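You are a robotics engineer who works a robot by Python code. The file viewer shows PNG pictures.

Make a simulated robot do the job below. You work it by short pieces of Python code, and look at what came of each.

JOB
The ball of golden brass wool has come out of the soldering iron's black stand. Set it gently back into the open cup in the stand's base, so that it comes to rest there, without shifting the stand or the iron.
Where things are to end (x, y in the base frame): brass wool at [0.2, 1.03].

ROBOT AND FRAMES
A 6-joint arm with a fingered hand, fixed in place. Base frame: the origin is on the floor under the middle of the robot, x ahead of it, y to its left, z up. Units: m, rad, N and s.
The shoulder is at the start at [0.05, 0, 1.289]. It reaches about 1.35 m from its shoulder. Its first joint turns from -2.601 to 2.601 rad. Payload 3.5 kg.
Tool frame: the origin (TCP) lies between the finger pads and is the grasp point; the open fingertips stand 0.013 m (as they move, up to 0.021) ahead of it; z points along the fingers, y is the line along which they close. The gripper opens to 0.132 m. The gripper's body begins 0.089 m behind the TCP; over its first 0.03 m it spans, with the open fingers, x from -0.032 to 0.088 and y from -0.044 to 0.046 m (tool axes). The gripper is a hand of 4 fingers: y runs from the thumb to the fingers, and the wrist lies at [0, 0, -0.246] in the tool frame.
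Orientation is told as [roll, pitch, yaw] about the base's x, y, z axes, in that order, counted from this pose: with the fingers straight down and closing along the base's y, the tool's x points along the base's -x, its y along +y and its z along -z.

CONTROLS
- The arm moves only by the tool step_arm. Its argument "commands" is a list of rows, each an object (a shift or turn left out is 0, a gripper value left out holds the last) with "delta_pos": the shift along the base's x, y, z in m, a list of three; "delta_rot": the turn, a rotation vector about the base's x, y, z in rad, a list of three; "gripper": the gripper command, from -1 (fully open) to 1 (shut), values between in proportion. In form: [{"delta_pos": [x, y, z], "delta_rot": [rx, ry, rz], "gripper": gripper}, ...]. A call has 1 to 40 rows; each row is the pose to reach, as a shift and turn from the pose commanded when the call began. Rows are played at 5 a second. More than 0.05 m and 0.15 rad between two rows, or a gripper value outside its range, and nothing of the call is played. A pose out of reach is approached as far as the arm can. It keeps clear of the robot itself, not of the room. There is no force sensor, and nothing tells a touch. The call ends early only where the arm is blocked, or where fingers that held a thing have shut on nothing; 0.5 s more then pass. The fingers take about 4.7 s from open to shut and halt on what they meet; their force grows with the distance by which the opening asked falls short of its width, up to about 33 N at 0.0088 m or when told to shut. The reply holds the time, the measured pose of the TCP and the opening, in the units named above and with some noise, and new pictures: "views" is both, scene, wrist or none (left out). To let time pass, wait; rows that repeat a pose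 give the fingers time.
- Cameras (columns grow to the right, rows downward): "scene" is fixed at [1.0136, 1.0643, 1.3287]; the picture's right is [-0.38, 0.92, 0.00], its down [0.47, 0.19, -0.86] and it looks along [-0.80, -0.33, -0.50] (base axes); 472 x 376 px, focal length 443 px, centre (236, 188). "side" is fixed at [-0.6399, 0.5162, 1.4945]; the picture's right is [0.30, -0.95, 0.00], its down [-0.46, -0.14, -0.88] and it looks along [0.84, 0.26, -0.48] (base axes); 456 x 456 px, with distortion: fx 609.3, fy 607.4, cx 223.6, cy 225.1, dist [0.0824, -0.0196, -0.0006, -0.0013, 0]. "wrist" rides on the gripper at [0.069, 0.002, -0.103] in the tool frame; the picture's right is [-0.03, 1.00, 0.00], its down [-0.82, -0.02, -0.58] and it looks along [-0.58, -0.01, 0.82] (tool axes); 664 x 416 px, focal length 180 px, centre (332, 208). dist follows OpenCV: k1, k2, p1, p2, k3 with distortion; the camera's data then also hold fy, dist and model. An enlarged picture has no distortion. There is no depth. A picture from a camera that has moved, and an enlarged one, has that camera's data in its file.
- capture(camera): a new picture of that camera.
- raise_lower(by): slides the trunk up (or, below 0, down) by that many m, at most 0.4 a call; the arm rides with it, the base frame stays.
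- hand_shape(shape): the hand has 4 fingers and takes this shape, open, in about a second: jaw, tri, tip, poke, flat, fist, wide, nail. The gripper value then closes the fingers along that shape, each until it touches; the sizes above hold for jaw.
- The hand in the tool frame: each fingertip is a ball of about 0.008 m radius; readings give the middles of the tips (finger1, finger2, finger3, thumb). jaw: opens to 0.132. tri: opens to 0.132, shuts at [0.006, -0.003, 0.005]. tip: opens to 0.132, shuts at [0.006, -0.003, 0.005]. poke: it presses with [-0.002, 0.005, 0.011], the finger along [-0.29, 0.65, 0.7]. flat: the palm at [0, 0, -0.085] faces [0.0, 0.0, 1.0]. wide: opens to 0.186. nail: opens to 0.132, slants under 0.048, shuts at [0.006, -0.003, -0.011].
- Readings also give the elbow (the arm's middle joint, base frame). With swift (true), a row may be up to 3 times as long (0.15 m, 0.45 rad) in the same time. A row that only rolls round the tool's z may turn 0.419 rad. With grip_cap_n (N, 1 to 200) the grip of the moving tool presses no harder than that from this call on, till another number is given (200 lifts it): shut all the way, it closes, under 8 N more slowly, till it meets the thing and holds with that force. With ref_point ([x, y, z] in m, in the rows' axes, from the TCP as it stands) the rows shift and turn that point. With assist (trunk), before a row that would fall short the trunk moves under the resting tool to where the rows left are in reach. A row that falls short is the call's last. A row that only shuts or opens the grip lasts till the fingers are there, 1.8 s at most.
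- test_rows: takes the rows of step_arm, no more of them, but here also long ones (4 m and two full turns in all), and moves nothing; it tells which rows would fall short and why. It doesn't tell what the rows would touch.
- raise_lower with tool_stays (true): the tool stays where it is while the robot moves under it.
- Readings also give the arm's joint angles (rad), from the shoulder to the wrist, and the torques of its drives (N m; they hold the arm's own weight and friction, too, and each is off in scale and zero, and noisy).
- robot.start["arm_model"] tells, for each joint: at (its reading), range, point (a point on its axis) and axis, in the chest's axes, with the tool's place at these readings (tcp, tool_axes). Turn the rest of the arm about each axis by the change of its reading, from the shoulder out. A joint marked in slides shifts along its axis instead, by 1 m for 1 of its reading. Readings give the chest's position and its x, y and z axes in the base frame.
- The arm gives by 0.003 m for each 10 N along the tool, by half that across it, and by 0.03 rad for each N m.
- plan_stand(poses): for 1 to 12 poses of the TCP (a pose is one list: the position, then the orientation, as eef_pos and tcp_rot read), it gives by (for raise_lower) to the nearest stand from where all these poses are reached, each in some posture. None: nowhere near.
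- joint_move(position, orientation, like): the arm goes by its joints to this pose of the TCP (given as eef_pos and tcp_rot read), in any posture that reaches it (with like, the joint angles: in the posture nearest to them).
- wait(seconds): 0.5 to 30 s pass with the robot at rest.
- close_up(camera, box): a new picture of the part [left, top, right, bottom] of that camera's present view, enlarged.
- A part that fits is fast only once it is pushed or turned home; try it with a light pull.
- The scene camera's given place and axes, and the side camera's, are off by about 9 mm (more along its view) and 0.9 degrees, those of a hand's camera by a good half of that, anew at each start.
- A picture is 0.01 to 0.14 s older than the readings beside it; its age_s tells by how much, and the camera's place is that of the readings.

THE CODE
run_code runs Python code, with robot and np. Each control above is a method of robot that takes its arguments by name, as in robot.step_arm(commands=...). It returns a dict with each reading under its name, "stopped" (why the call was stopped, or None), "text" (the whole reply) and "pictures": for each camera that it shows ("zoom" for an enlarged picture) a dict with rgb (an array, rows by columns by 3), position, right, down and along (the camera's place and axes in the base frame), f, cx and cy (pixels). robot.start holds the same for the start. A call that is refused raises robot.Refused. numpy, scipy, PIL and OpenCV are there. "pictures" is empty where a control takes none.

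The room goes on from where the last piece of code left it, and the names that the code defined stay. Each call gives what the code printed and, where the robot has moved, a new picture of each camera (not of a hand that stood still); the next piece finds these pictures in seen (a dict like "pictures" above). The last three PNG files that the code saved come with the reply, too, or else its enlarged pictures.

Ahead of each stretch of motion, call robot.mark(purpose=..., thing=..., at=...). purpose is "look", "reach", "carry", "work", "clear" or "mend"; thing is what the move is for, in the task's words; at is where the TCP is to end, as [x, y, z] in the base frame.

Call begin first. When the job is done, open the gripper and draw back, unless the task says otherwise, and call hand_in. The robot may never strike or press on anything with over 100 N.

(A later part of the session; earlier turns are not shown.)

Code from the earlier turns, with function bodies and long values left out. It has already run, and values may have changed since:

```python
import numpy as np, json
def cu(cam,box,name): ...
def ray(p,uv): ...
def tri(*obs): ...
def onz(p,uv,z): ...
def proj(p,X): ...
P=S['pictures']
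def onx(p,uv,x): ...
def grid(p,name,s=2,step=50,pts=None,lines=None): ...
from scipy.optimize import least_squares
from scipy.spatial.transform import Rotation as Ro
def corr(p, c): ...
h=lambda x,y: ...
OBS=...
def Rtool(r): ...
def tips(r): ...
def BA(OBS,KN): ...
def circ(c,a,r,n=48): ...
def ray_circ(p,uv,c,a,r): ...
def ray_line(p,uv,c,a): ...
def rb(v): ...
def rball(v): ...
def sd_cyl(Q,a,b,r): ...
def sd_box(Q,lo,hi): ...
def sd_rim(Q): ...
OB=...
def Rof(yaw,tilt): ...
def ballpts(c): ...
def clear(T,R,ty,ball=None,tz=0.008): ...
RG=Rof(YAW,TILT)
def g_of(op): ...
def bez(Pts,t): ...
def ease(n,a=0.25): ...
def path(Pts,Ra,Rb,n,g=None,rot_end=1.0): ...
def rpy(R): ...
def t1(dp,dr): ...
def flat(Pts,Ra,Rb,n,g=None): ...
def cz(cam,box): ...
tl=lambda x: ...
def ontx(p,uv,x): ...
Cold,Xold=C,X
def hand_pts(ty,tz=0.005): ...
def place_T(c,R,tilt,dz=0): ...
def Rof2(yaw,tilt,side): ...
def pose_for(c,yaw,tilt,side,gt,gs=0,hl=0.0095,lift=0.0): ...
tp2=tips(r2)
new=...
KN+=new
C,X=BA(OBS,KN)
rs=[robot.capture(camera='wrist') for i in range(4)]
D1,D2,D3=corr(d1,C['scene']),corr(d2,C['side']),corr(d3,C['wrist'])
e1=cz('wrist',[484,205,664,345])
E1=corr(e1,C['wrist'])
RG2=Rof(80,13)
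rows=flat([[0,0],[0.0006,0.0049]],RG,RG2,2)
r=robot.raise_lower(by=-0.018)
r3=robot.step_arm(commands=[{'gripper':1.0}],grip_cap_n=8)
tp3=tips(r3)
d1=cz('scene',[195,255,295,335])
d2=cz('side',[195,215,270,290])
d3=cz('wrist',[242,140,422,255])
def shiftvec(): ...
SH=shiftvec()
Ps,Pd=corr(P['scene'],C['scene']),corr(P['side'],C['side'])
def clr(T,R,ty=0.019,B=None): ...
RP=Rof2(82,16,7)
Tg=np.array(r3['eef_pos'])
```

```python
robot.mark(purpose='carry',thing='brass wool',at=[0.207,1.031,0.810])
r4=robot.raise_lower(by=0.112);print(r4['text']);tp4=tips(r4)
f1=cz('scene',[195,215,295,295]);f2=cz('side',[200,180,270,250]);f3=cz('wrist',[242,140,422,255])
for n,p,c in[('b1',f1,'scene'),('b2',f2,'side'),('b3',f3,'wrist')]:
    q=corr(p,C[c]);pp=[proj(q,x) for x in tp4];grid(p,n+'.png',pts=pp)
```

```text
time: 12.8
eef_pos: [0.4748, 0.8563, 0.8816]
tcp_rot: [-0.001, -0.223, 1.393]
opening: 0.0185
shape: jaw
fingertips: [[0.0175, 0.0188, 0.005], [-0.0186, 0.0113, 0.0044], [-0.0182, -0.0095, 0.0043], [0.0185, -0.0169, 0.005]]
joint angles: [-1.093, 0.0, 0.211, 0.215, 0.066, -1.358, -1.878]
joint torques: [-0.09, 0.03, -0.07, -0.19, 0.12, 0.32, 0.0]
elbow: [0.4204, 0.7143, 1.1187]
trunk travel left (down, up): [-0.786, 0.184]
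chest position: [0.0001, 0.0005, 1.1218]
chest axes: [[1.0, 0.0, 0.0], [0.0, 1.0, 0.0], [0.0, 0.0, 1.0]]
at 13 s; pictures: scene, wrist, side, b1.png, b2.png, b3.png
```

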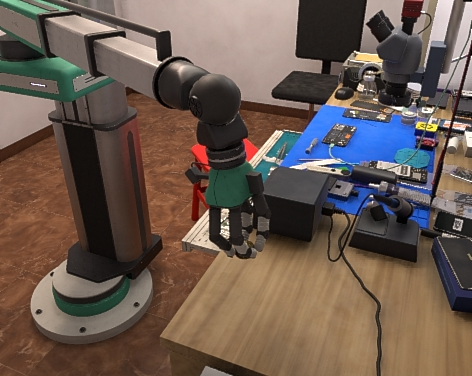

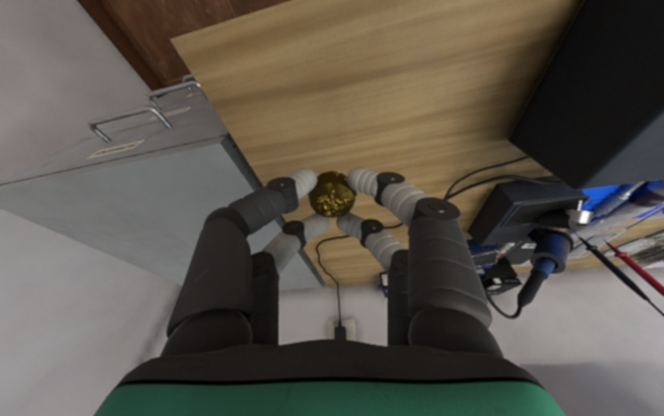

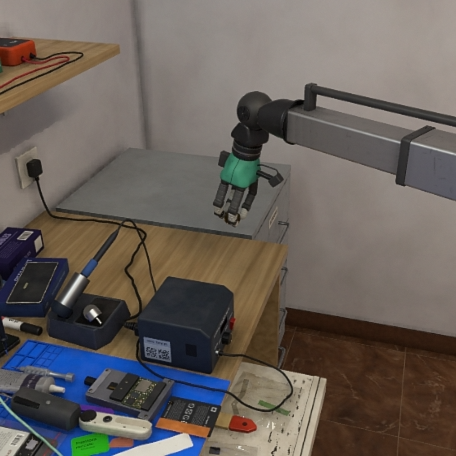

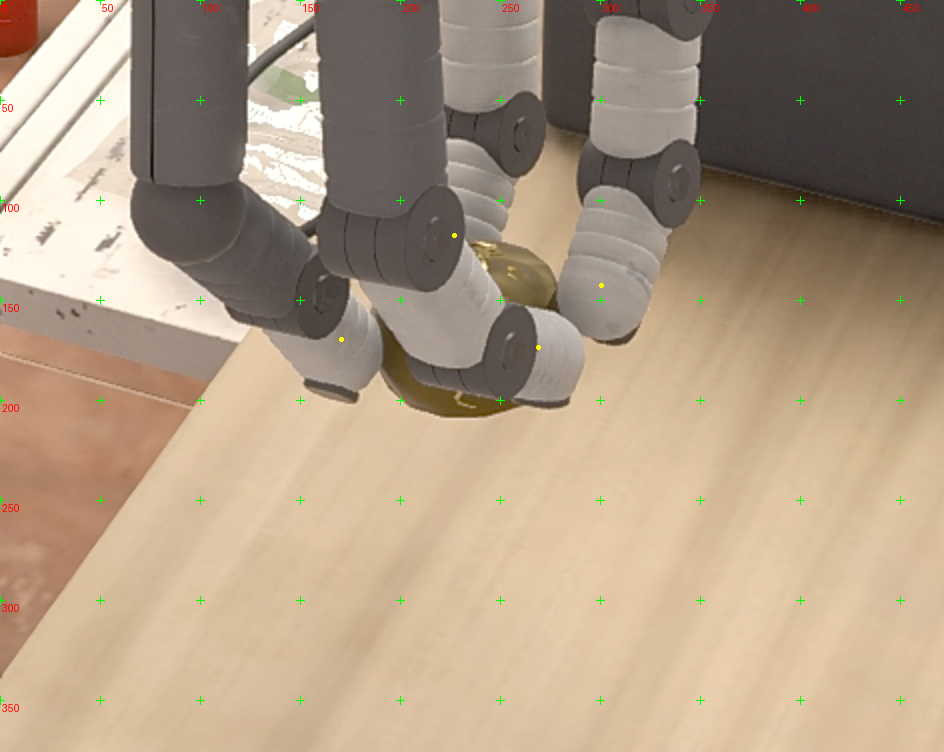

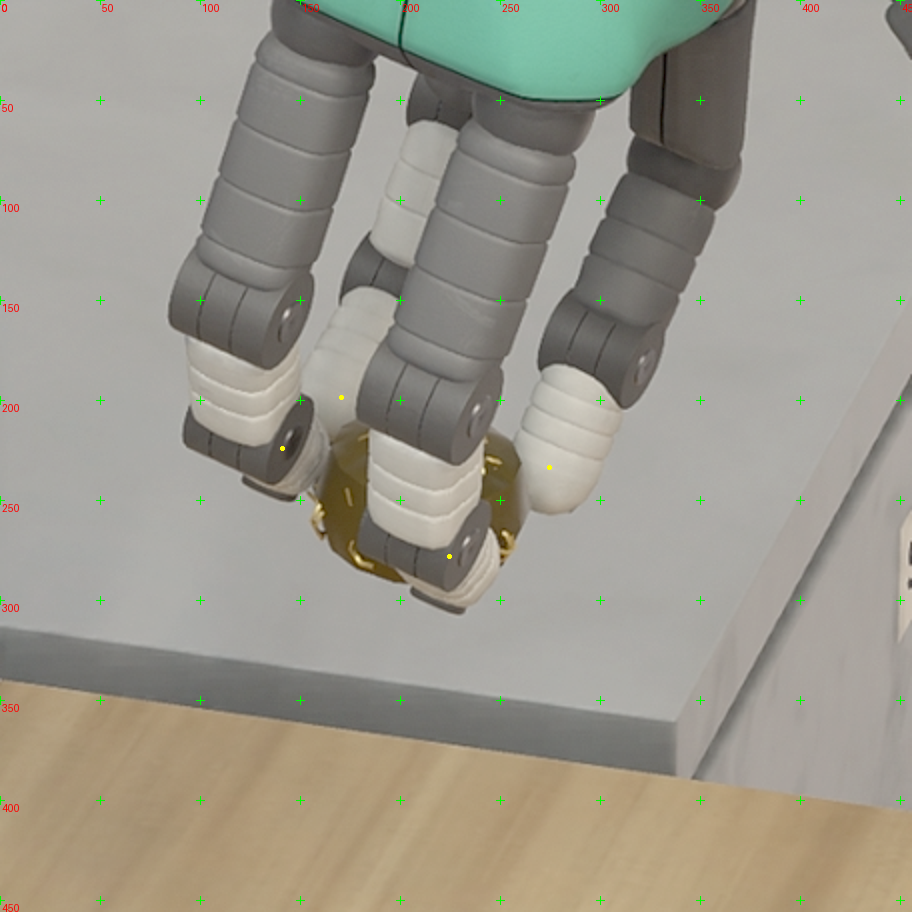

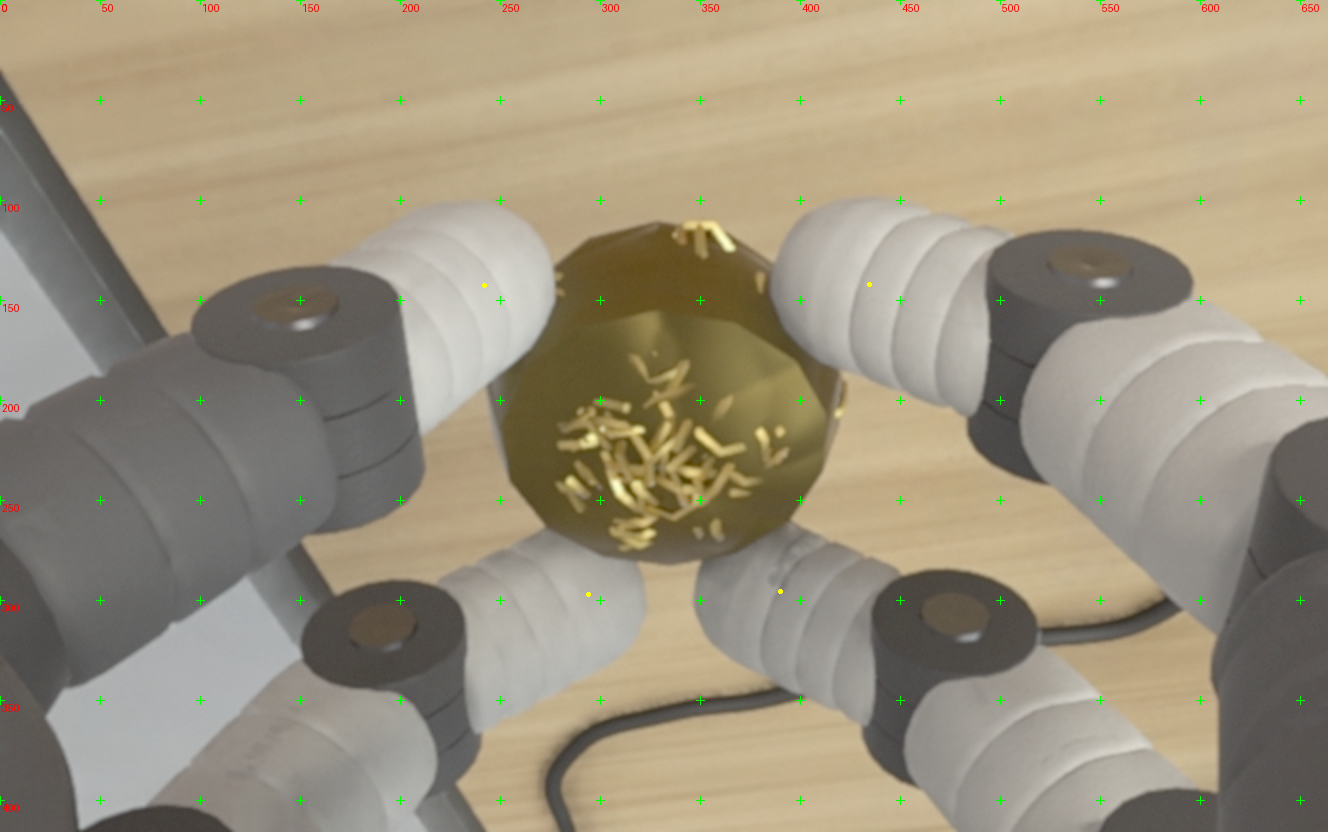

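```python
F1,F2,F3=corr(f1,C['scene']),corr(f2,C['side']),corr(f3,C['wrist'])
R4=Rtool(r4['tcp_rot'])
# seen tips
ts=np.array([tri((F1,h(606,292)),(F3,h(776,598)))[0],tri((F1,h(536,356)),(F3,h(567,608)),(F2,h(346,390)))[0],tri((F1,h(334,346)),(F3,h(457,291)),(F2,h(556,469)))[0]])
T4=np.array(r4['eef_pos'])+(ts-tp4[1:]).mean(0);print(ts-tp4[1:],T4)
V=[(659,311),(738,322),(797,362),(826,418),(822,476),(787,522),(733,553),(669,564),(603,556),(548,527),(510,482),(501,425),(525,370),(582,326)]
from scipy.spatial import ConvexHull
def model(c,a):
    return np.vstack([circ(c+a*z,a,r,60) for z,r in[(0,0.016),(-0.008,0.0185),(-0.016,0.016),(0.005,0.001)]])
def sil(p,M,uvs):
    Hh=ConvexHull(np.array([proj(p,m) for m in M]));sc=((M.mean(0)-p['position'])@p['along'])/p['f']
    return [np.max(Hh.equations[:,:2]@np.array(h(*uv))+Hh.equations[:,2])*sc for uv in uvs]
def rf(v):
    c=v[:3];a=np.array([v[3],v[4],1]);a/=np.linalg.norm(a);M=model(c,a)
    e=sil(F3,circ(c,a,0.0161,200),V)
    e+=sil(F3,M,[(657,221),(590,238),(735,238),(487,385),(843,375)])
    e+=sil(F1,M,[(385,372),(405,398),(440,414),(480,415),(515,405),(490,241),(525,251),(552,270)])
    e+=sil(F2,M,[(330,452),(318,500),(332,550),(360,572),(400,582),(522,470),(527,510),(515,555),(495,437)])
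    return np.array(e)*1000
s=least_squares(rf,[*T4,0.001,-0.15],x_scale=[.001,.001,.001,.05,.05]);print(np.round(s.x,4),np.round(s.fun,1))
a=np.array([s.x[3],s.x[4],1]);a/=np.linalg.norm(a)
BT=(model(s.x[:3],a)-T4)@R4;bcT=R4.T@(s.x[:3]-0.008*a-T4);baT=R4.T@a
print('ball centre in tool',np.round(bcT,4),'axis',np.round(baT,3))
print('lowest below TCP at grasp orientation',(BT@R4.T)[:,2].min())
for c in([0.206,1.032],[0.206,1.035]):
  for yaw,tilt,side in[(82,16,7),(82,13,7),(80,13,7),(80,13,5),(82,13,5),(80,14,8)]:
    R=Rof2(yaw,tilt,side);T=np.array([*c,0])-R@bcT;T[2]=0.790+SH[2]+0.001-(BT@R.T)[:,2].min()
    print(c,yaw,tilt,side,np.round(T,4),clr(T,R,0.021,BT))
```

```text
[[ 0.00073683  0.00118856 -0.00041144]
 [ 0.00263855  0.00047749  0.00035921]
 [ 0.0021575  -0.00043734 -0.0003489 ]] [0.47664429 0.85670957 0.88146629]
[ 0.475   0.8545  0.8795 -0.0214 -0.1103] [-0.2 -0.1 -0.3 -0.4 -0.1 -0.1 -0.1 -0.1  0.  -0.   0.1  0.   0.   0.1
 -0.2 -0.2 -0.4 -0.3 -0.4 -0.8 -0.8 -0.3 -0.3 -0.5 -0.5 -0.7 -0.1 -0.7
 -0.7 -0.1  0.1 -0.2 -0.1 -0.4  1.  -1.3]
ball centre in tool [0.0038 0.0012 0.0093] axis [-0.111  0.001 -0.994]
lowest below TCP at grasp orientation -0.01969086882902294
[0.206, 1.032] 82 16 7 [0.2086 1.0327 0.8109] {'tube': 5.3, 'iron': 6.0, 'black': 3.9, 'noz': 3.4, 'rim': -0.7, 'box': 31.6, 'lead': 21.7, 'b_black': 8.8, 'b_rim': 5.4, 'b_floor': 1.0}
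[0.206, 1.032] 82 13 7 [0.2086 1.0332 0.8103] {'tube': 4.5, 'iron': 0.8, 'black': 3.4, 'noz': 3.5, 'rim': -0.5, 'box': 36.7, 'lead': 19.6, 'b_black': 8.7, 'b_rim': 5.5, 'b_floor': 1.0}
[0.206, 1.032] 80 13 7 [0.2087 1.0331 0.8103] {'tube': 3.2, 'iron': 2.8, 'black': 2.7, 'noz': 2.7, 'rim': -0.4, 'box': 36.7, 'lead': 19.8, 'b_black': 8.7, 'b_rim': 5.4, 'b_floor': 1.0}
[0.206, 1.032] 80 13 5 [0.2083 1.0332 0.81  ] {'tube': 3.5, 'iron': 3.3, 'black': 1.3, 'noz': 1.5, 'rim': 0.0, 'box': 36.8, 'lead': 24.1, 'b_black': 8.9, 'b_rim': 5.1, 'b_floor': 1.0}
[0.206, 1.032] 82 13 5 [0.2083 1.0333 0.81  ] {'tube': 4.8, 'iron': 1.6, 'black': 2.0, 'noz': 2.1, 'rim': -0.1, 'box': 36.7, 'lead': 24.1, 'b_black': 8.9, 'b_rim': 5.2, 'b_floor': 1.0}
[0.206, 1.032] 80 14 8 [0.2088 1.0329 0.8106] {'tube': 3.4, 'iron': 4.5, 'black': 3.6, 'noz': 3.3, 'rim': -0.7, 'box': 34.9, 'lead': 18.5, 'b_black': 8.7, 'b_rim': 5.6, 'b_floor': 1.0}
[0.206, 1.035] 82 16 7 [0.2086 1.0357 0.8109] {'tube': 2.5, 'iron': 3.2, 'black': 2.3, 'noz': 2.0, 'rim': -0.7, 'box': 31.8, 'lead': 21.1, 'b_black': 7.5, 'b_rim': 5.4, 'b_floor': 1.0}
[0.206, 1.035] 82 13 7 [0.2086 1.0362 0.8103] {'tube': 1.6, 'iron': -2.0, 'black': 2.1, 'noz': 1.8, 'rim': -0.5, 'box': 37.2, 'lead': 19.8, 'b_black': 7.5, 'b_rim': 5.5, 'b_floor': 1.0}
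[0.206, 1.035] 80 13 7 [0.2087 1.0361 0.8103] {'tube': 0.3, 'iron': -0.0, 'black': 1.8, 'noz': 0.8, 'rim': -0.4, 'box': 37.2, 'lead': 19.6, 'b_black': 7.5, 'b_rim': 5.4, 'b_floor': 1.0}
[0.206, 1.035] 80 13 5 [0.2083 1.0362 0.81  ] {'tube': 0.6, 'iron': 0.6, 'black': 0.4, 'noz': -0.5, 'rim': 0.0, 'box': 37.3, 'lead': 24.0, 'b_black': 7.7, 'b_rim': 5.1, 'b_floor': 1.0}
[0.206, 1.035] 82 13 5 [0.2083 1.0363 0.81  ] {'tube': 1.9, 'iron': -1.0, 'black': 0.8, 'noz': 0.6, 'rim': -0.1, 'box': 37.3, 'lead': 24.3, 'b_black': 7.7, 'b_rim': 5.2, 'b_floor': 1.0}
[0.206, 1.035] 80 14 8 [0.2088 1.0359 0.8106] {'tube': 0.5, 'iron': 1.7, 'black': 2.5, 'noz': 1.5, 'rim': -0.7, 'box': 35.3, 'lead': 17.9, 'b_black': 7.5, 'b_rim': 5.6, 'b_floor': 1.0}
at 13 s; pictures: none, as the robot has not moved
```

```python
RP=Rof2(82,15,5.5)
A=np.array([0.4757,0.8565,0.8812]);ST=[0.210,1.003]
rows=flat([A,[0.30,0.955],ST],RG2,RP,16)
m={}
for row in rows:
    o=clr(A+row['delta_pos'],Ro.from_rotvec(row['delta_rot']).as_matrix()@RG2,0.019,BT)
    for k in o:m[k]=min(m.get(k,1e9),o[k])
E=A+rows[-1]['delta_pos'];print(E,m)
zlow=0.7985-(BT@RP.T)[:,2].min();by=zlow-E[2];m2={}
for z in np.linspace(0,by,30):
    o=clr(E+[0,0,z],RP,0.019,BT)
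    for k in o:m2[k]=min(m2.get(k,1e9),o[k])
print(zlow,by,m2)
t=robot.test_rows(commands=rows)['text'];print(t)
if t.startswith('every row') and min(m.values())>12 and min(m2[k] for k in('tube','iron','black','noz','box','lead'))>12:
    r=robot.step_arm(commands=rows);print(r['eef_pos'],r['tcp_rot'],r['opening'],r['stopped'])
    if r['stopped'] is None and np.linalg.norm(np.array(r['eef_pos'])-E)<0.004:
        r5=robot.raise_lower(by=float(by));print(r5['text']);tp5=tips(r5)
        g1=cz('scene',[325,170,425,250]);g2=cz('side',[56,245,156,345]);g3=cz('wrist',[252,140,472,280])
        for n,p,c in[('b1',g1,'scene'),('b2',g2,'side'),('b3',g3,'wrist')]:
            q=corr(p,C[c]);pp=[proj(q,x) for x in list(tp5)+[X[k] for k in('bt','pin','blk','tubetop')]];grid(p,n+'.png',pts=pp);print(n,np.round(np.array(pp)*2).tolist())
```

```text
[0.21      1.003     0.8843751] {'tube': 39.7, 'iron': 22.1, 'black': 65.0, 'noz': 64.4, 'rim': 76.4, 'box': 22.9, 'lead': 28.2, 'b_black': 61.5, 'b_rim': 73.7, 'b_floor': 72.4}
0.8190532755450431 -0.0653218194763101 {'tube': 28.3, 'iron': 22.1, 'black': 17.5, 'noz': 17.3, 'rim': 17.6, 'box': 28.4, 'lead': 27.3, 'b_black': 29.2, 'b_rim': 9.0, 'b_floor': 9.5}
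every row is in reach
fingertips at the last pose, as now bent (base frame): [[0.188, 0.99, 0.877], [0.201, 1.023, 0.886], [0.222, 1.02, 0.884], [0.223, 0.984, 0.873]]
[0.2098, 1.0047, 0.8842] [0.099, -0.263, 1.411] 0.0197 None
time: 17.7
eef_pos: [0.2107, 1.0051, 0.8195]
tcp_rot: [0.099, -0.263, 1.409]
opening: 0.0197
shape: jaw
fingertips: [[0.0177, 0.0192, 0.0042], [-0.0178, 0.0124, 0.004], [-0.018, -0.0111, 0.0035], [0.0185, -0.0181, 0.005]]
joint angles: [-1.388, 0.0, 0.236, 0.239, 0.108, -1.311, -1.62]
joint torques: [-0.31, 0.02, 0.15, 0.29, 0.11, 0.23, 0.0]
elbow: [0.2059, 0.8366, 1.0582]
trunk travel left (down, up): [-0.721, 0.249]
chest position: [-0.0005, -0.0008, 1.0558]
chest axes: [[1.0, 0.0, 0.0], [0.0, 1.0, 0.0], [0.0, 0.0, 1.0]]
b1 [[265.0, 367.0], [410.0, 394.0], [379.0, 452.0], [208.0, 463.0], [282.0, 577.0], [376.0, 375.0], [481.0, 348.0], [657.0, 312.0]]
b2 [[580.0, 543.0], [460.0, 450.0], [524.0, 398.0], [681.0, 466.0], [620.0, 504.0], [408.0, 713.0], [317.0, 609.0], [243.0, 286.0]]
b3 [[651.0, 246.0], [583.0, 489.0], [406.0, 496.0], [323.0, 244.0], [305.0, 266.0], [905.0, 212.0], [880.0, 413.0], [648.0, 849.0]]
at 18 s; pictures: scene, wrist, side, b1.png, b2.png, b3.png
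```

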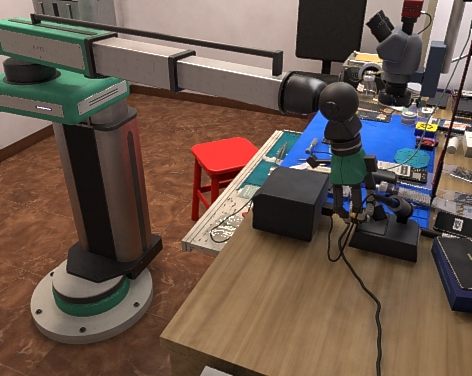

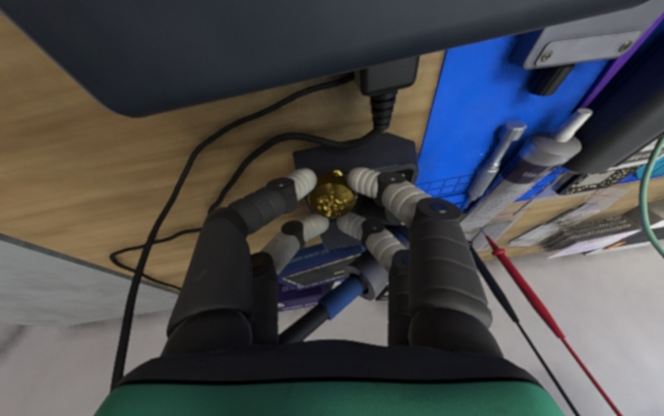

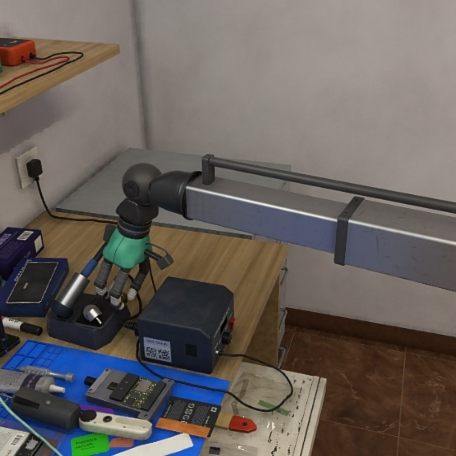

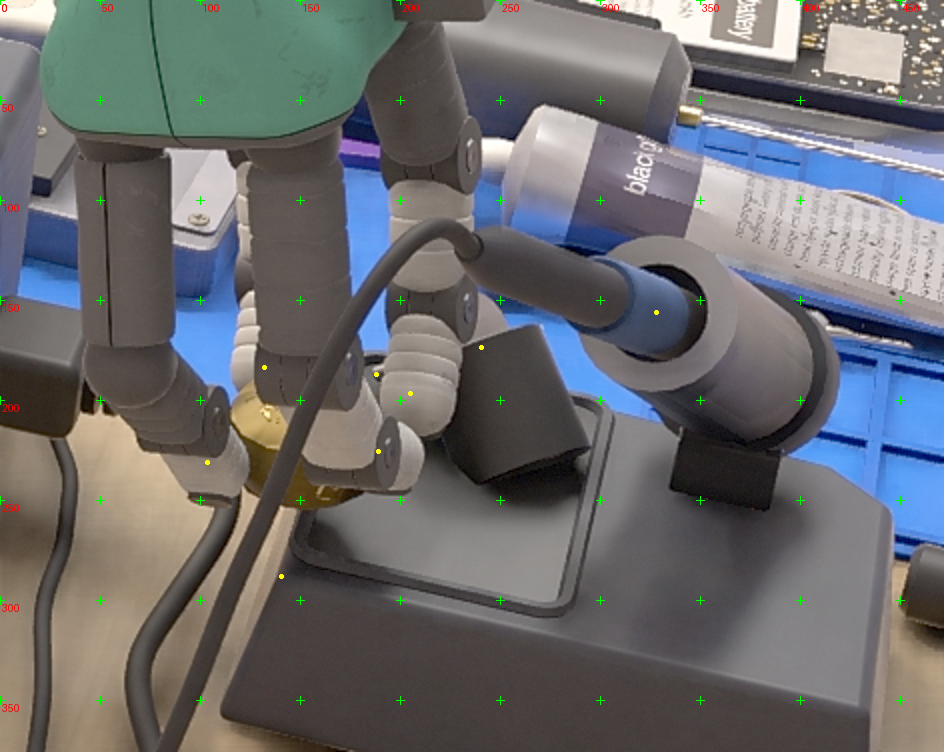

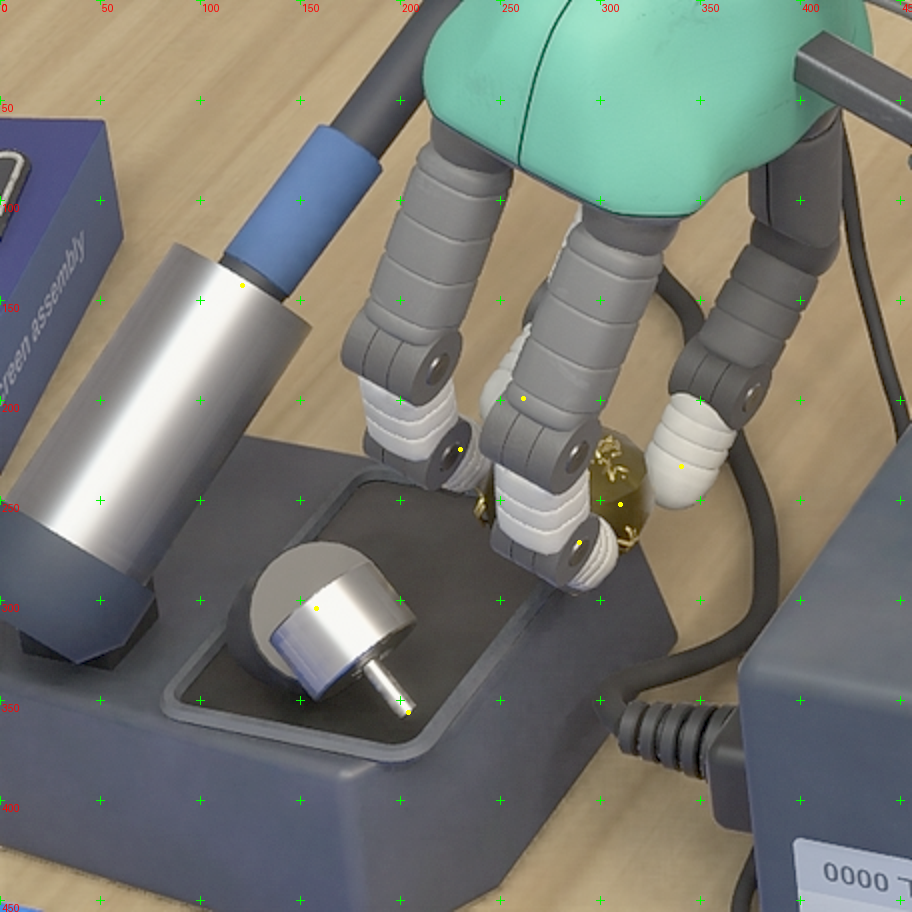

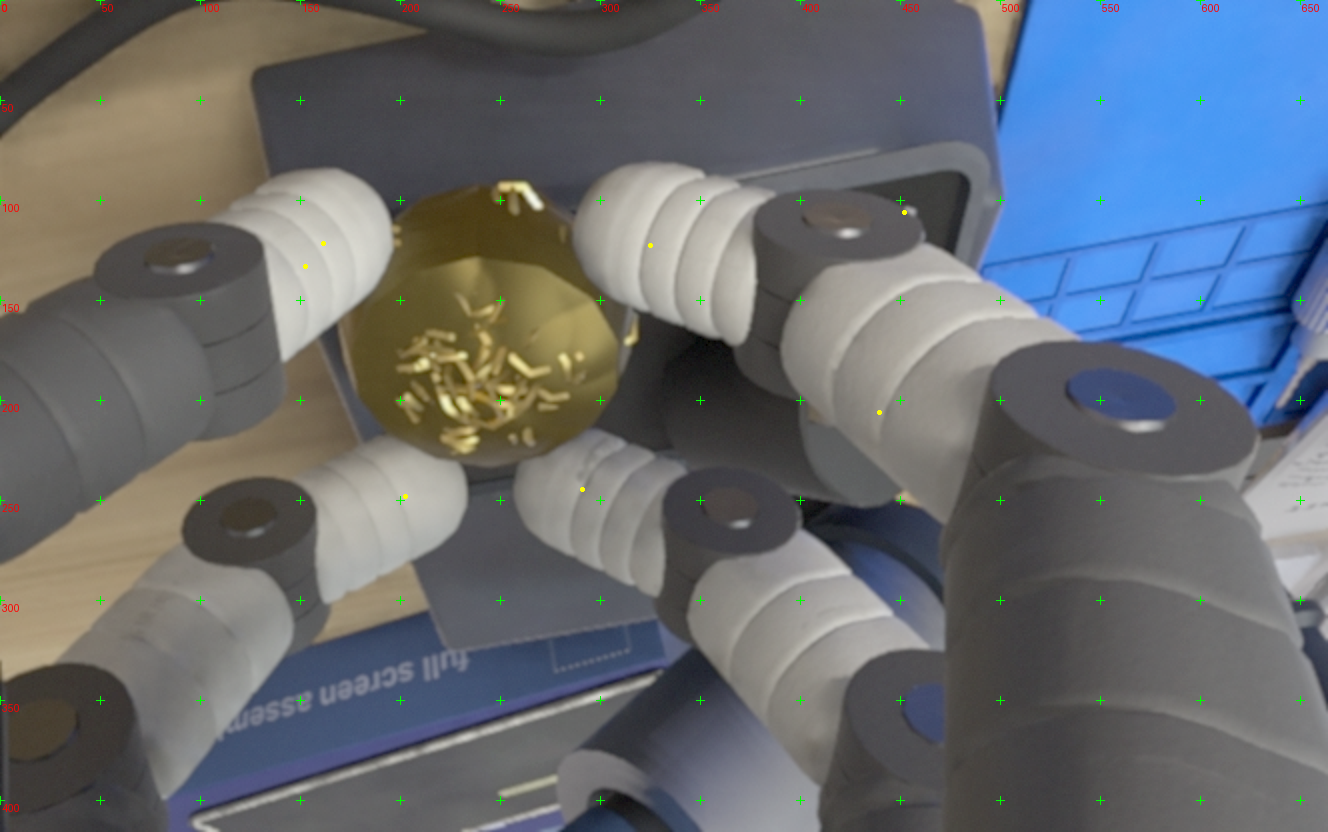

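```python
G1,G2,G3=corr(g1,C['scene']),corr(g2,C['side']),corr(g3,C['wrist'])
ts=[tri((G1,h(419,396)),(G3,h(578,492))),tri((G1,h(385,452)),(G3,h(403,498)),(G2,h(520,404))),tri((G1,h(210,459)),(G3,h(314,243)),(G2,h(682,471)))]
print(ts);ts=np.array([t[0] for t in ts]);print(ts-tp5[1:])
print('thumb by fixed cams',tri((G1,h(210,459)),(G2,h(682,471))),tp5[3])
R5=Rtool(r5['tcp_rot']);T5=np.array(r5['eef_pos'])+(ts-tp5[1:]).mean(0);print('T5',T5,'ball',T5+R5@bcT)
M=T5+BT@R5.T
def rs_(v): return np.array(sil(G1,M+v,[(232,410),(245,390),(247,485),(290,506),(320,508),(355,499)])+sil(G2,M+v,[(605,428),(630,443),(648,500),(640,540),(625,552),(476,505)])+sil(G3,M+v,[(478,186),(425,197),(339,325),(355,398),(430,457),(487,467),(545,455),(612,398),(633,312),(545,200)]))*1000
s=least_squares(rs_,[0,0,0],x_scale=0.001);print(s.x,np.round(s.fun,1));dB=s.x
T5m=T5+dB/2
for dx in(-0.001,-0.002,-0.003):
  for dy in(0.023,0.025,0.027):
    for dz in(0,-0.008):
      T=T5m+[dx,dy,dz];print(dx,dy,dz,np.round(T+R5@bcT,4),clr(T,R5,0.021,BT))
```

```text
[(array([0.2014, 1.0265, 0.8211]), [0.0005, 0.0005]), (array([0.224 , 1.0227, 0.8192]), [0.0007, 0.0008, 0.0008]), (array([0.2253, 0.9862, 0.8082]), [0.001, 0.0011, 0.0009])]
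[[ 3.84116070e-04  1.67826740e-03 -3.67526183e-04]
 [-2.51719344e-04  9.94435075e-04 -5.57131012e-04]
 [-9.39833717e-05 -1.83233045e-04  4.14940558e-05]]
thumb by fixed cams (array([0.224 , 0.9861, 0.8081]), [0.0005, 0.0005]) [0.22539398 0.98638323 0.80815851]
T5 [0.2107128  1.00592982 0.81920561] ball [0.20839197 1.00502774 0.8093564 ]
[ 0.00046253  0.00037553 -0.00048062] [-0.1 -0.2 -1.2 -1.  -0.7 -0.7 -0.5 -0.7 -1.1  0.9  0.   1.   0.5  1.
  0.8  1.3  0.1 -0.1 -0.5 -0.7 -0.6 -0.1]
-0.001 0.023 0 [0.2076 1.0282 0.8091] {'tube': 7.2, 'iron': 9.0, 'black': 11.8, 'noz': 9.6, 'rim': 8.1, 'box': 41.3, 'lead': 22.9, 'b_black': 14.2, 'b_rim': 9.0, 'b_floor': 9.4}
-0.001 0.023 -0.008 [0.2076 1.0282 0.8011] {'tube': 8.9, 'iron': 7.7, 'black': 6.2, 'noz': 4.7, 'rim': 0.1, 'box': 33.3, 'lead': 23.7, 'b_black': 12.1, 'b_rim': 3.6, 'b_floor': 1.4}
-0.001 0.025 0 [0.2076 1.0302 0.8091] {'tube': 5.2, 'iron': 7.5, 'black': 10.6, 'noz': 9.4, 'rim': 8.1, 'box': 41.3, 'lead': 22.9, 'b_black': 13.3, 'b_rim': 9.0, 'b_floor': 9.4}
-0.001 0.025 -0.008 [0.2076 1.0302 0.8011] {'tube': 7.0, 'iron': 5.9, 'black': 4.9, 'noz': 3.9, 'rim': 0.1, 'box': 33.3, 'lead': 23.2, 'b_black': 11.1, 'b_rim': 3.6, 'b_floor': 1.4}
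-0.001 0.027 0 [0.2076 1.0322 0.8091] {'tube': 3.3, 'iron': 6.1, 'black': 9.4, 'noz': 8.3, 'rim': 8.1, 'box': 41.4, 'lead': 23.1, 'b_black': 12.5, 'b_rim': 9.0, 'b_floor': 9.4}
-0.001 0.027 -0.008 [0.2076 1.0322 0.8011] {'tube': 5.0, 'iron': 4.0, 'black': 3.8, 'noz': 3.7, 'rim': 0.1, 'box': 33.5, 'lead': 22.8, 'b_black': 10.2, 'b_rim': 3.6, 'b_floor': 1.4}
-0.002 0.023 0 [0.2066 1.0282 0.8091] {'tube': 7.3, 'iron': 9.6, 'black': 11.2, 'noz': 9.0, 'rim': 8.1, 'box': 41.3, 'lead': 23.9, 'b_black': 13.4, 'b_rim': 9.0, 'b_floor': 9.4}
-0.002 0.023 -0.008 [0.2066 1.0282 0.8011] {'tube': 9.0, 'iron': 8.1, 'black': 5.8, 'noz': 4.1, 'rim': 0.1, 'box': 33.3, 'lead': 24.6, 'b_black': 11.3, 'b_rim': 4.6, 'b_floor': 1.4}
-0.002 0.025 0 [0.2066 1.0302 0.8091] {'tube': 5.4, 'iron': 8.1, 'black': 9.9, 'noz': 8.8, 'rim': 8.1, 'box': 41.3, 'lead': 23.9, 'b_black': 12.5, 'b_rim': 9.5, 'b_floor': 9.4}
-0.002 0.025 -0.008 [0.2066 1.0302 0.8011] {'tube': 7.1, 'iron': 6.3, 'black': 4.4, 'noz': 3.1, 'rim': 0.1, 'box': 33.3, 'lead': 24.1, 'b_black': 10.2, 'b_rim': 4.6, 'b_floor': 1.4}
-0.002 0.027 0 [0.2066 1.0322 0.8091] {'tube': 3.4, 'iron': 6.7, 'black': 8.7, 'noz': 7.7, 'rim': 8.1, 'box': 41.4, 'lead': 24.1, 'b_black': 11.7, 'b_rim': 9.5, 'b_floor': 9.4}
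-0.002 0.027 -0.008 [0.2066 1.0322 0.8011] {'tube': 5.2, 'iron': 4.5, 'black': 3.2, 'noz': 3.0, 'rim': 0.1, 'box': 33.5, 'lead': 23.7, 'b_black': 9.3, 'b_rim': 4.6, 'b_floor': 1.4}
-0.003 0.023 0 [0.2056 1.0282 0.8091] {'tube': 7.4, 'iron': 10.1, 'black': 10.6, 'noz': 8.4, 'rim': 8.1, 'box': 41.3, 'lead': 24.9, 'b_black': 12.6, 'b_rim': 9.0, 'b_floor': 9.4}
-0.003 0.023 -0.008 [0.2056 1.0282 0.8011] {'tube': 9.1, 'iron': 8.5, 'black': 5.6, 'noz': 3.5, 'rim': 0.1, 'box': 33.3, 'lead': 25.5, 'b_black': 10.4, 'b_rim': 5.4, 'b_floor': 1.4}
-0.003 0.025 0 [0.2056 1.0302 0.8091] {'tube': 5.5, 'iron': 8.6, 'black': 9.2, 'noz': 8.2, 'rim': 8.1, 'box': 41.3, 'lead': 24.9, 'b_black': 11.7, 'b_rim': 10.1, 'b_floor': 9.4}
-0.003 0.025 -0.008 [0.2056 1.0302 0.8011] {'tube': 7.2, 'iron': 6.7, 'black': 4.1, 'noz': 2.3, 'rim': 0.1, 'box': 33.3, 'lead': 25.0, 'b_black': 9.4, 'b_rim': 5.6, 'b_floor': 1.4}
-0.003 0.027 0 [0.2056 1.0322 0.8091] {'tube': 3.5, 'iron': 7.2, 'black': 8.0, 'noz': 7.0, 'rim': 8.1, 'box': 41.4, 'lead': 25.0, 'b_black': 10.8, 'b_rim': 10.1, 'b_floor': 9.4}
-0.003 0.027 -0.008 [0.2056 1.0322 0.8011] {'tube': 5.3, 'iron': 4.9, 'black': 2.8, 'noz': 2.3, 'rim': 0.1, 'box': 33.5, 'lead': 24.6, 'b_black': 8.4, 'b_rim': 5.6, 'b_floor': 1.4}
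at 18 s; pictures: none, as the robot has not moved
```

```python
robot.mark(purpose='carry',thing='brass wool',at=[0.2085,1.0285,0.8115])
r=robot.step_arm(commands=flat([[0,0],[-0.002,0.0235]],RP,RP,5));print(r['eef_pos'],r['tcp_rot'],r['opening'],r['stopped'])
if r['stopped'] is None and np.linalg.norm(np.array(r['eef_pos'])-[0.2083,1.0284,0.8192])<0.003:
    r6=robot.raise_lower(by=-0.008);print(r6['text']);tp6=tips(r6)
else: r6=r;tp6=tips(r)
g1=cz('scene',[340,185,420,249]);g2=cz('side',[56,255,146,345]);g3=cz('wrist',[252,130,472,270])
R6=Rtool(r6['tcp_rot']);M=np.array(r6['eef_pos'])+BT@R6.T
for n,p,c in[('b1',g1,'scene'),('b2',g2,'side'),('b3',g3,'wrist')]:
    q=corr(p,C[c]);pp=[proj(q,x) for x in list(tp6)+[X[k] for k in('bt','pin','blk','tubetop')]];grid(p,n+'.png',pts=pp);print(n,np.round(np.array(pp)*2).tolist())
```

```text
[0.209, 1.0283, 0.8181] [0.099, -0.262, 1.411] 0.0197 None
time: 19.8
eef_pos: [0.208, 1.028, 0.8111]
tcp_rot: [0.098, -0.262, 1.411]
opening: 0.0204
shape: jaw
fingertips: [[0.0177, 0.0192, 0.0042], [-0.0178, 0.0124, 0.004], [-0.0183, -0.0088, 0.004], [0.0185, -0.0181, 0.005]]
joint angles: [-1.393, 0.0, 0.246, 0.25, 0.106, -1.311, -1.614]
joint torques: [-0.38, 0.03, 0.09, 0.01, 0.2, 0.28, 0.0]
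elbow: [0.2064, 0.8616, 1.048]
trunk travel left (down, up): [-0.713, 0.257]
chest position: [-0.0001, -0.0004, 1.0489]
chest axes: [[1.0, 0.0, 0.0], [0.0, 1.0, 0.0], [0.0, 0.0, 1.0]]
b1 [[277.0, 340.0], [463.0, 375.0], [432.0, 444.0], [210.0, 462.0], [175.0, 544.0], [294.0, 292.0], [425.0, 258.0], [644.0, 214.0]]
b2 [[533.0, 526.0], [402.0, 423.0], [465.0, 372.0], [647.0, 441.0], [689.0, 459.0], [454.0, 691.0], [352.0, 575.0], [270.0, 216.0]]
b3 [[670.0, 299.0], [599.0, 547.0], [437.0, 554.0], [336.0, 298.0], [238.0, 235.0], [958.0, 167.0], [926.0, 411.0], [651.0, 933.0]]
at 20 s; pictures: scene, wrist, side, b1.png, b2.png, b3.png
```

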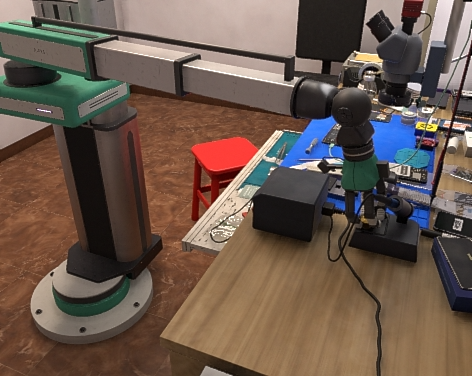

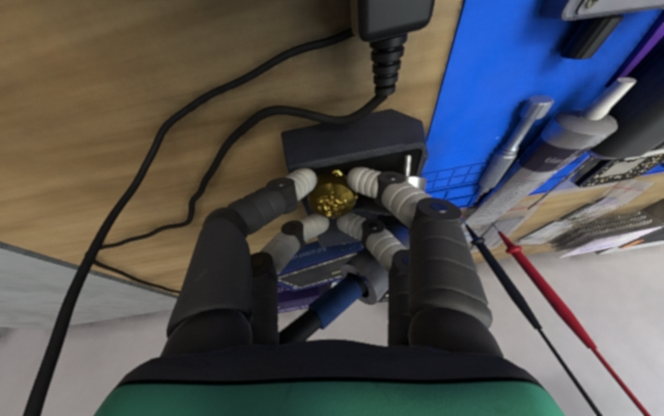

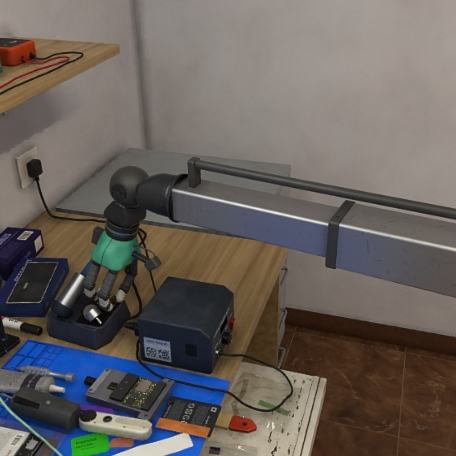

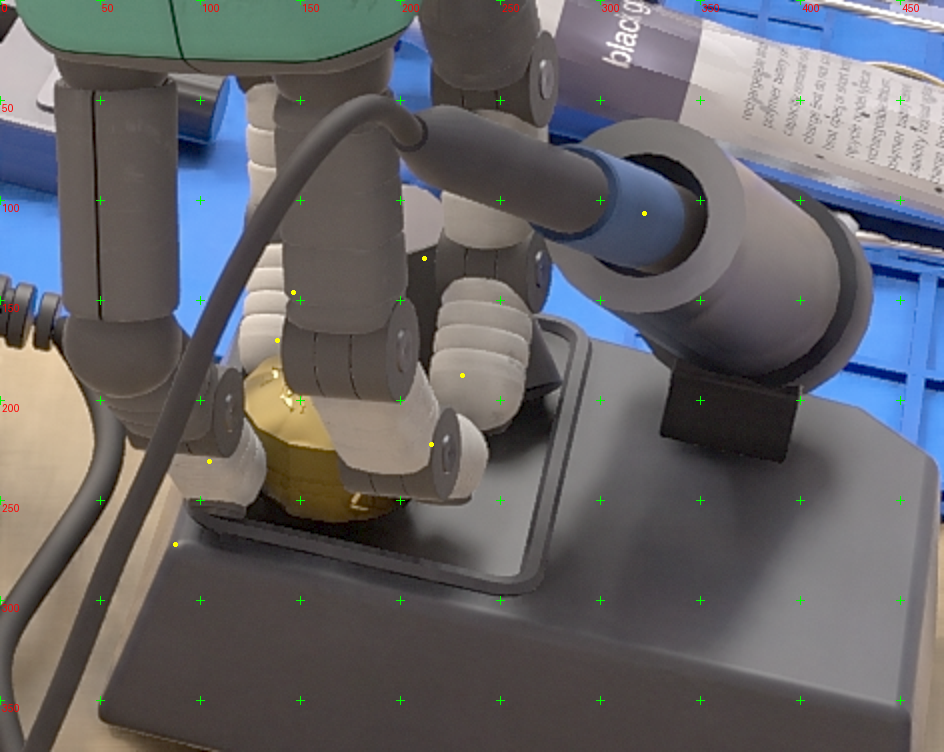

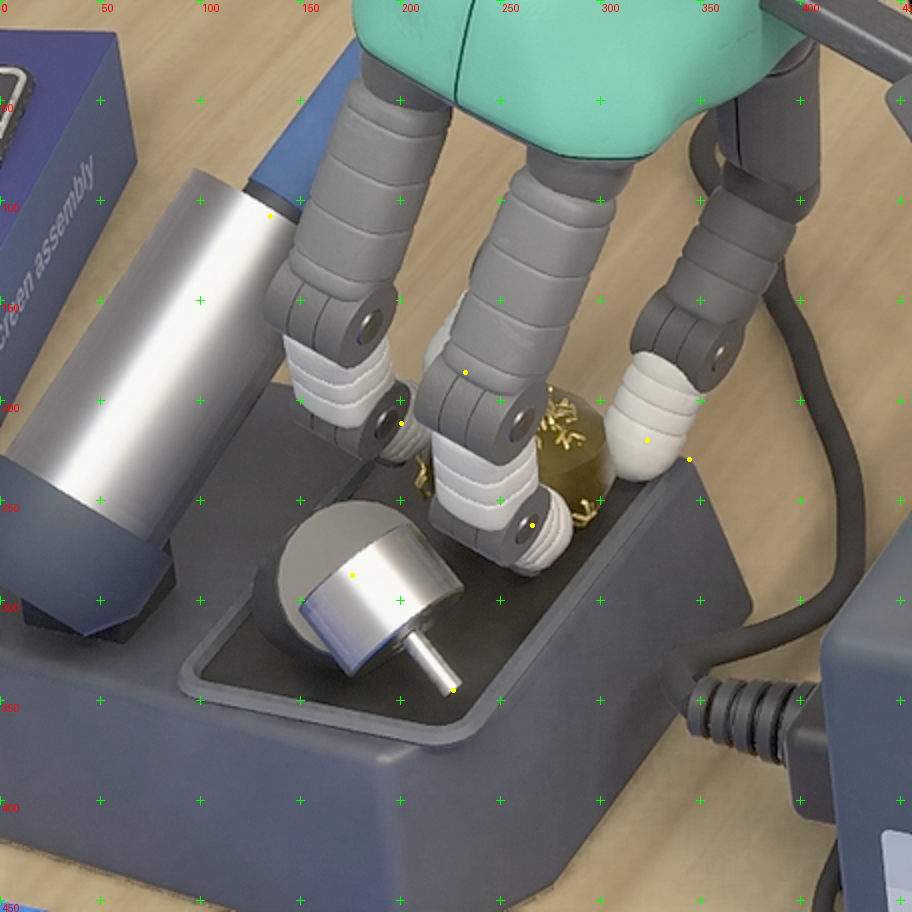

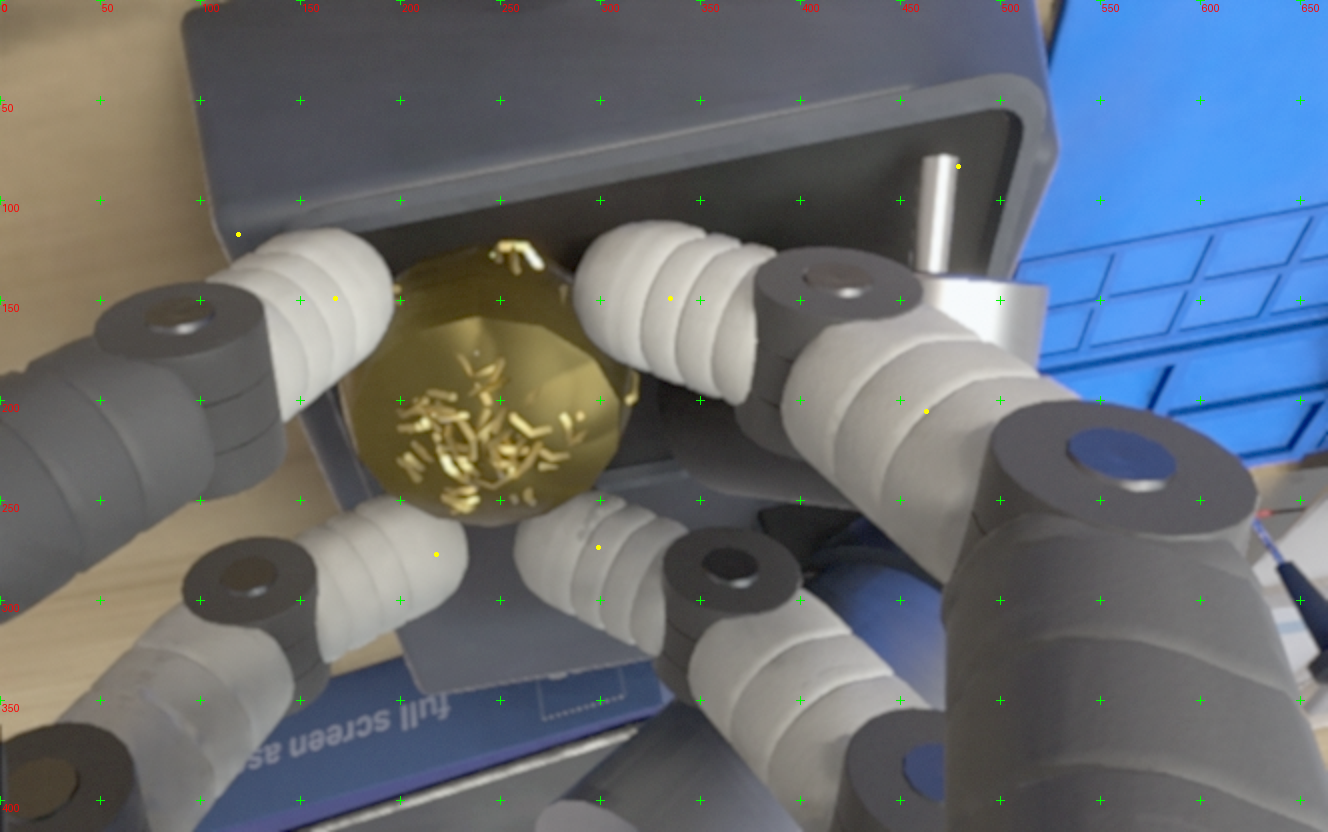

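```python
robot.mark(purpose='clear',thing='brass wool',at=[0.208,0.99,0.95])
r7=robot.step_arm(commands=[{'gripper':g_of(0.027)}]);print(r7['text']);tp7=tips(r7)
g1=cz('scene',[340,185,420,249]);g2=cz('side',[56,255,146,345]);g3=cz('wrist',[252,130,472,270])
for n,p,c in[('b1',g1,'scene'),('b2',g2,'side'),('b3',g3,'wrist')]:
    q=corr(p,C[c]);pp=[proj(q,x) for x in list(tp7)+[X[k] for k in('bt','pin','blk','tubetop')]];grid(p,n+'.png',pts=pp)
```

```text
time: 20.9
eef_pos: [0.2079, 1.0279, 0.8112]
tcp_rot: [0.098, -0.262, 1.411]
opening: 0.0258
shape: jaw
fingertips: [[0.0181, 0.0215, 0.0049], [-0.0185, 0.0146, 0.0042], [-0.0181, -0.0137, 0.0043], [0.0184, -0.0206, 0.0049]]
joint angles: [-1.395, 0.0, 0.246, 0.25, 0.106, -1.311, -1.613]
joint torques: [0.29, 0.02, 0.06, 0.17, 0.08, 0.28, -0.01]
elbow: [0.2049, 0.8624, 1.0502]
joints allow a turn about the tool's z of: [4.538, -1.396]
trunk travel left (down, up): [-0.713, 0.257]
chest position: [-0.0001, -0.0005, 1.049]
chest axes: [[1.0, 0.0, 0.0], [0.0, 1.0, 0.0001], [0.0, -0.0001, 1.0]]
at 21 s; pictures: scene, wrist, side, b1.png, b2.png, b3.png
```

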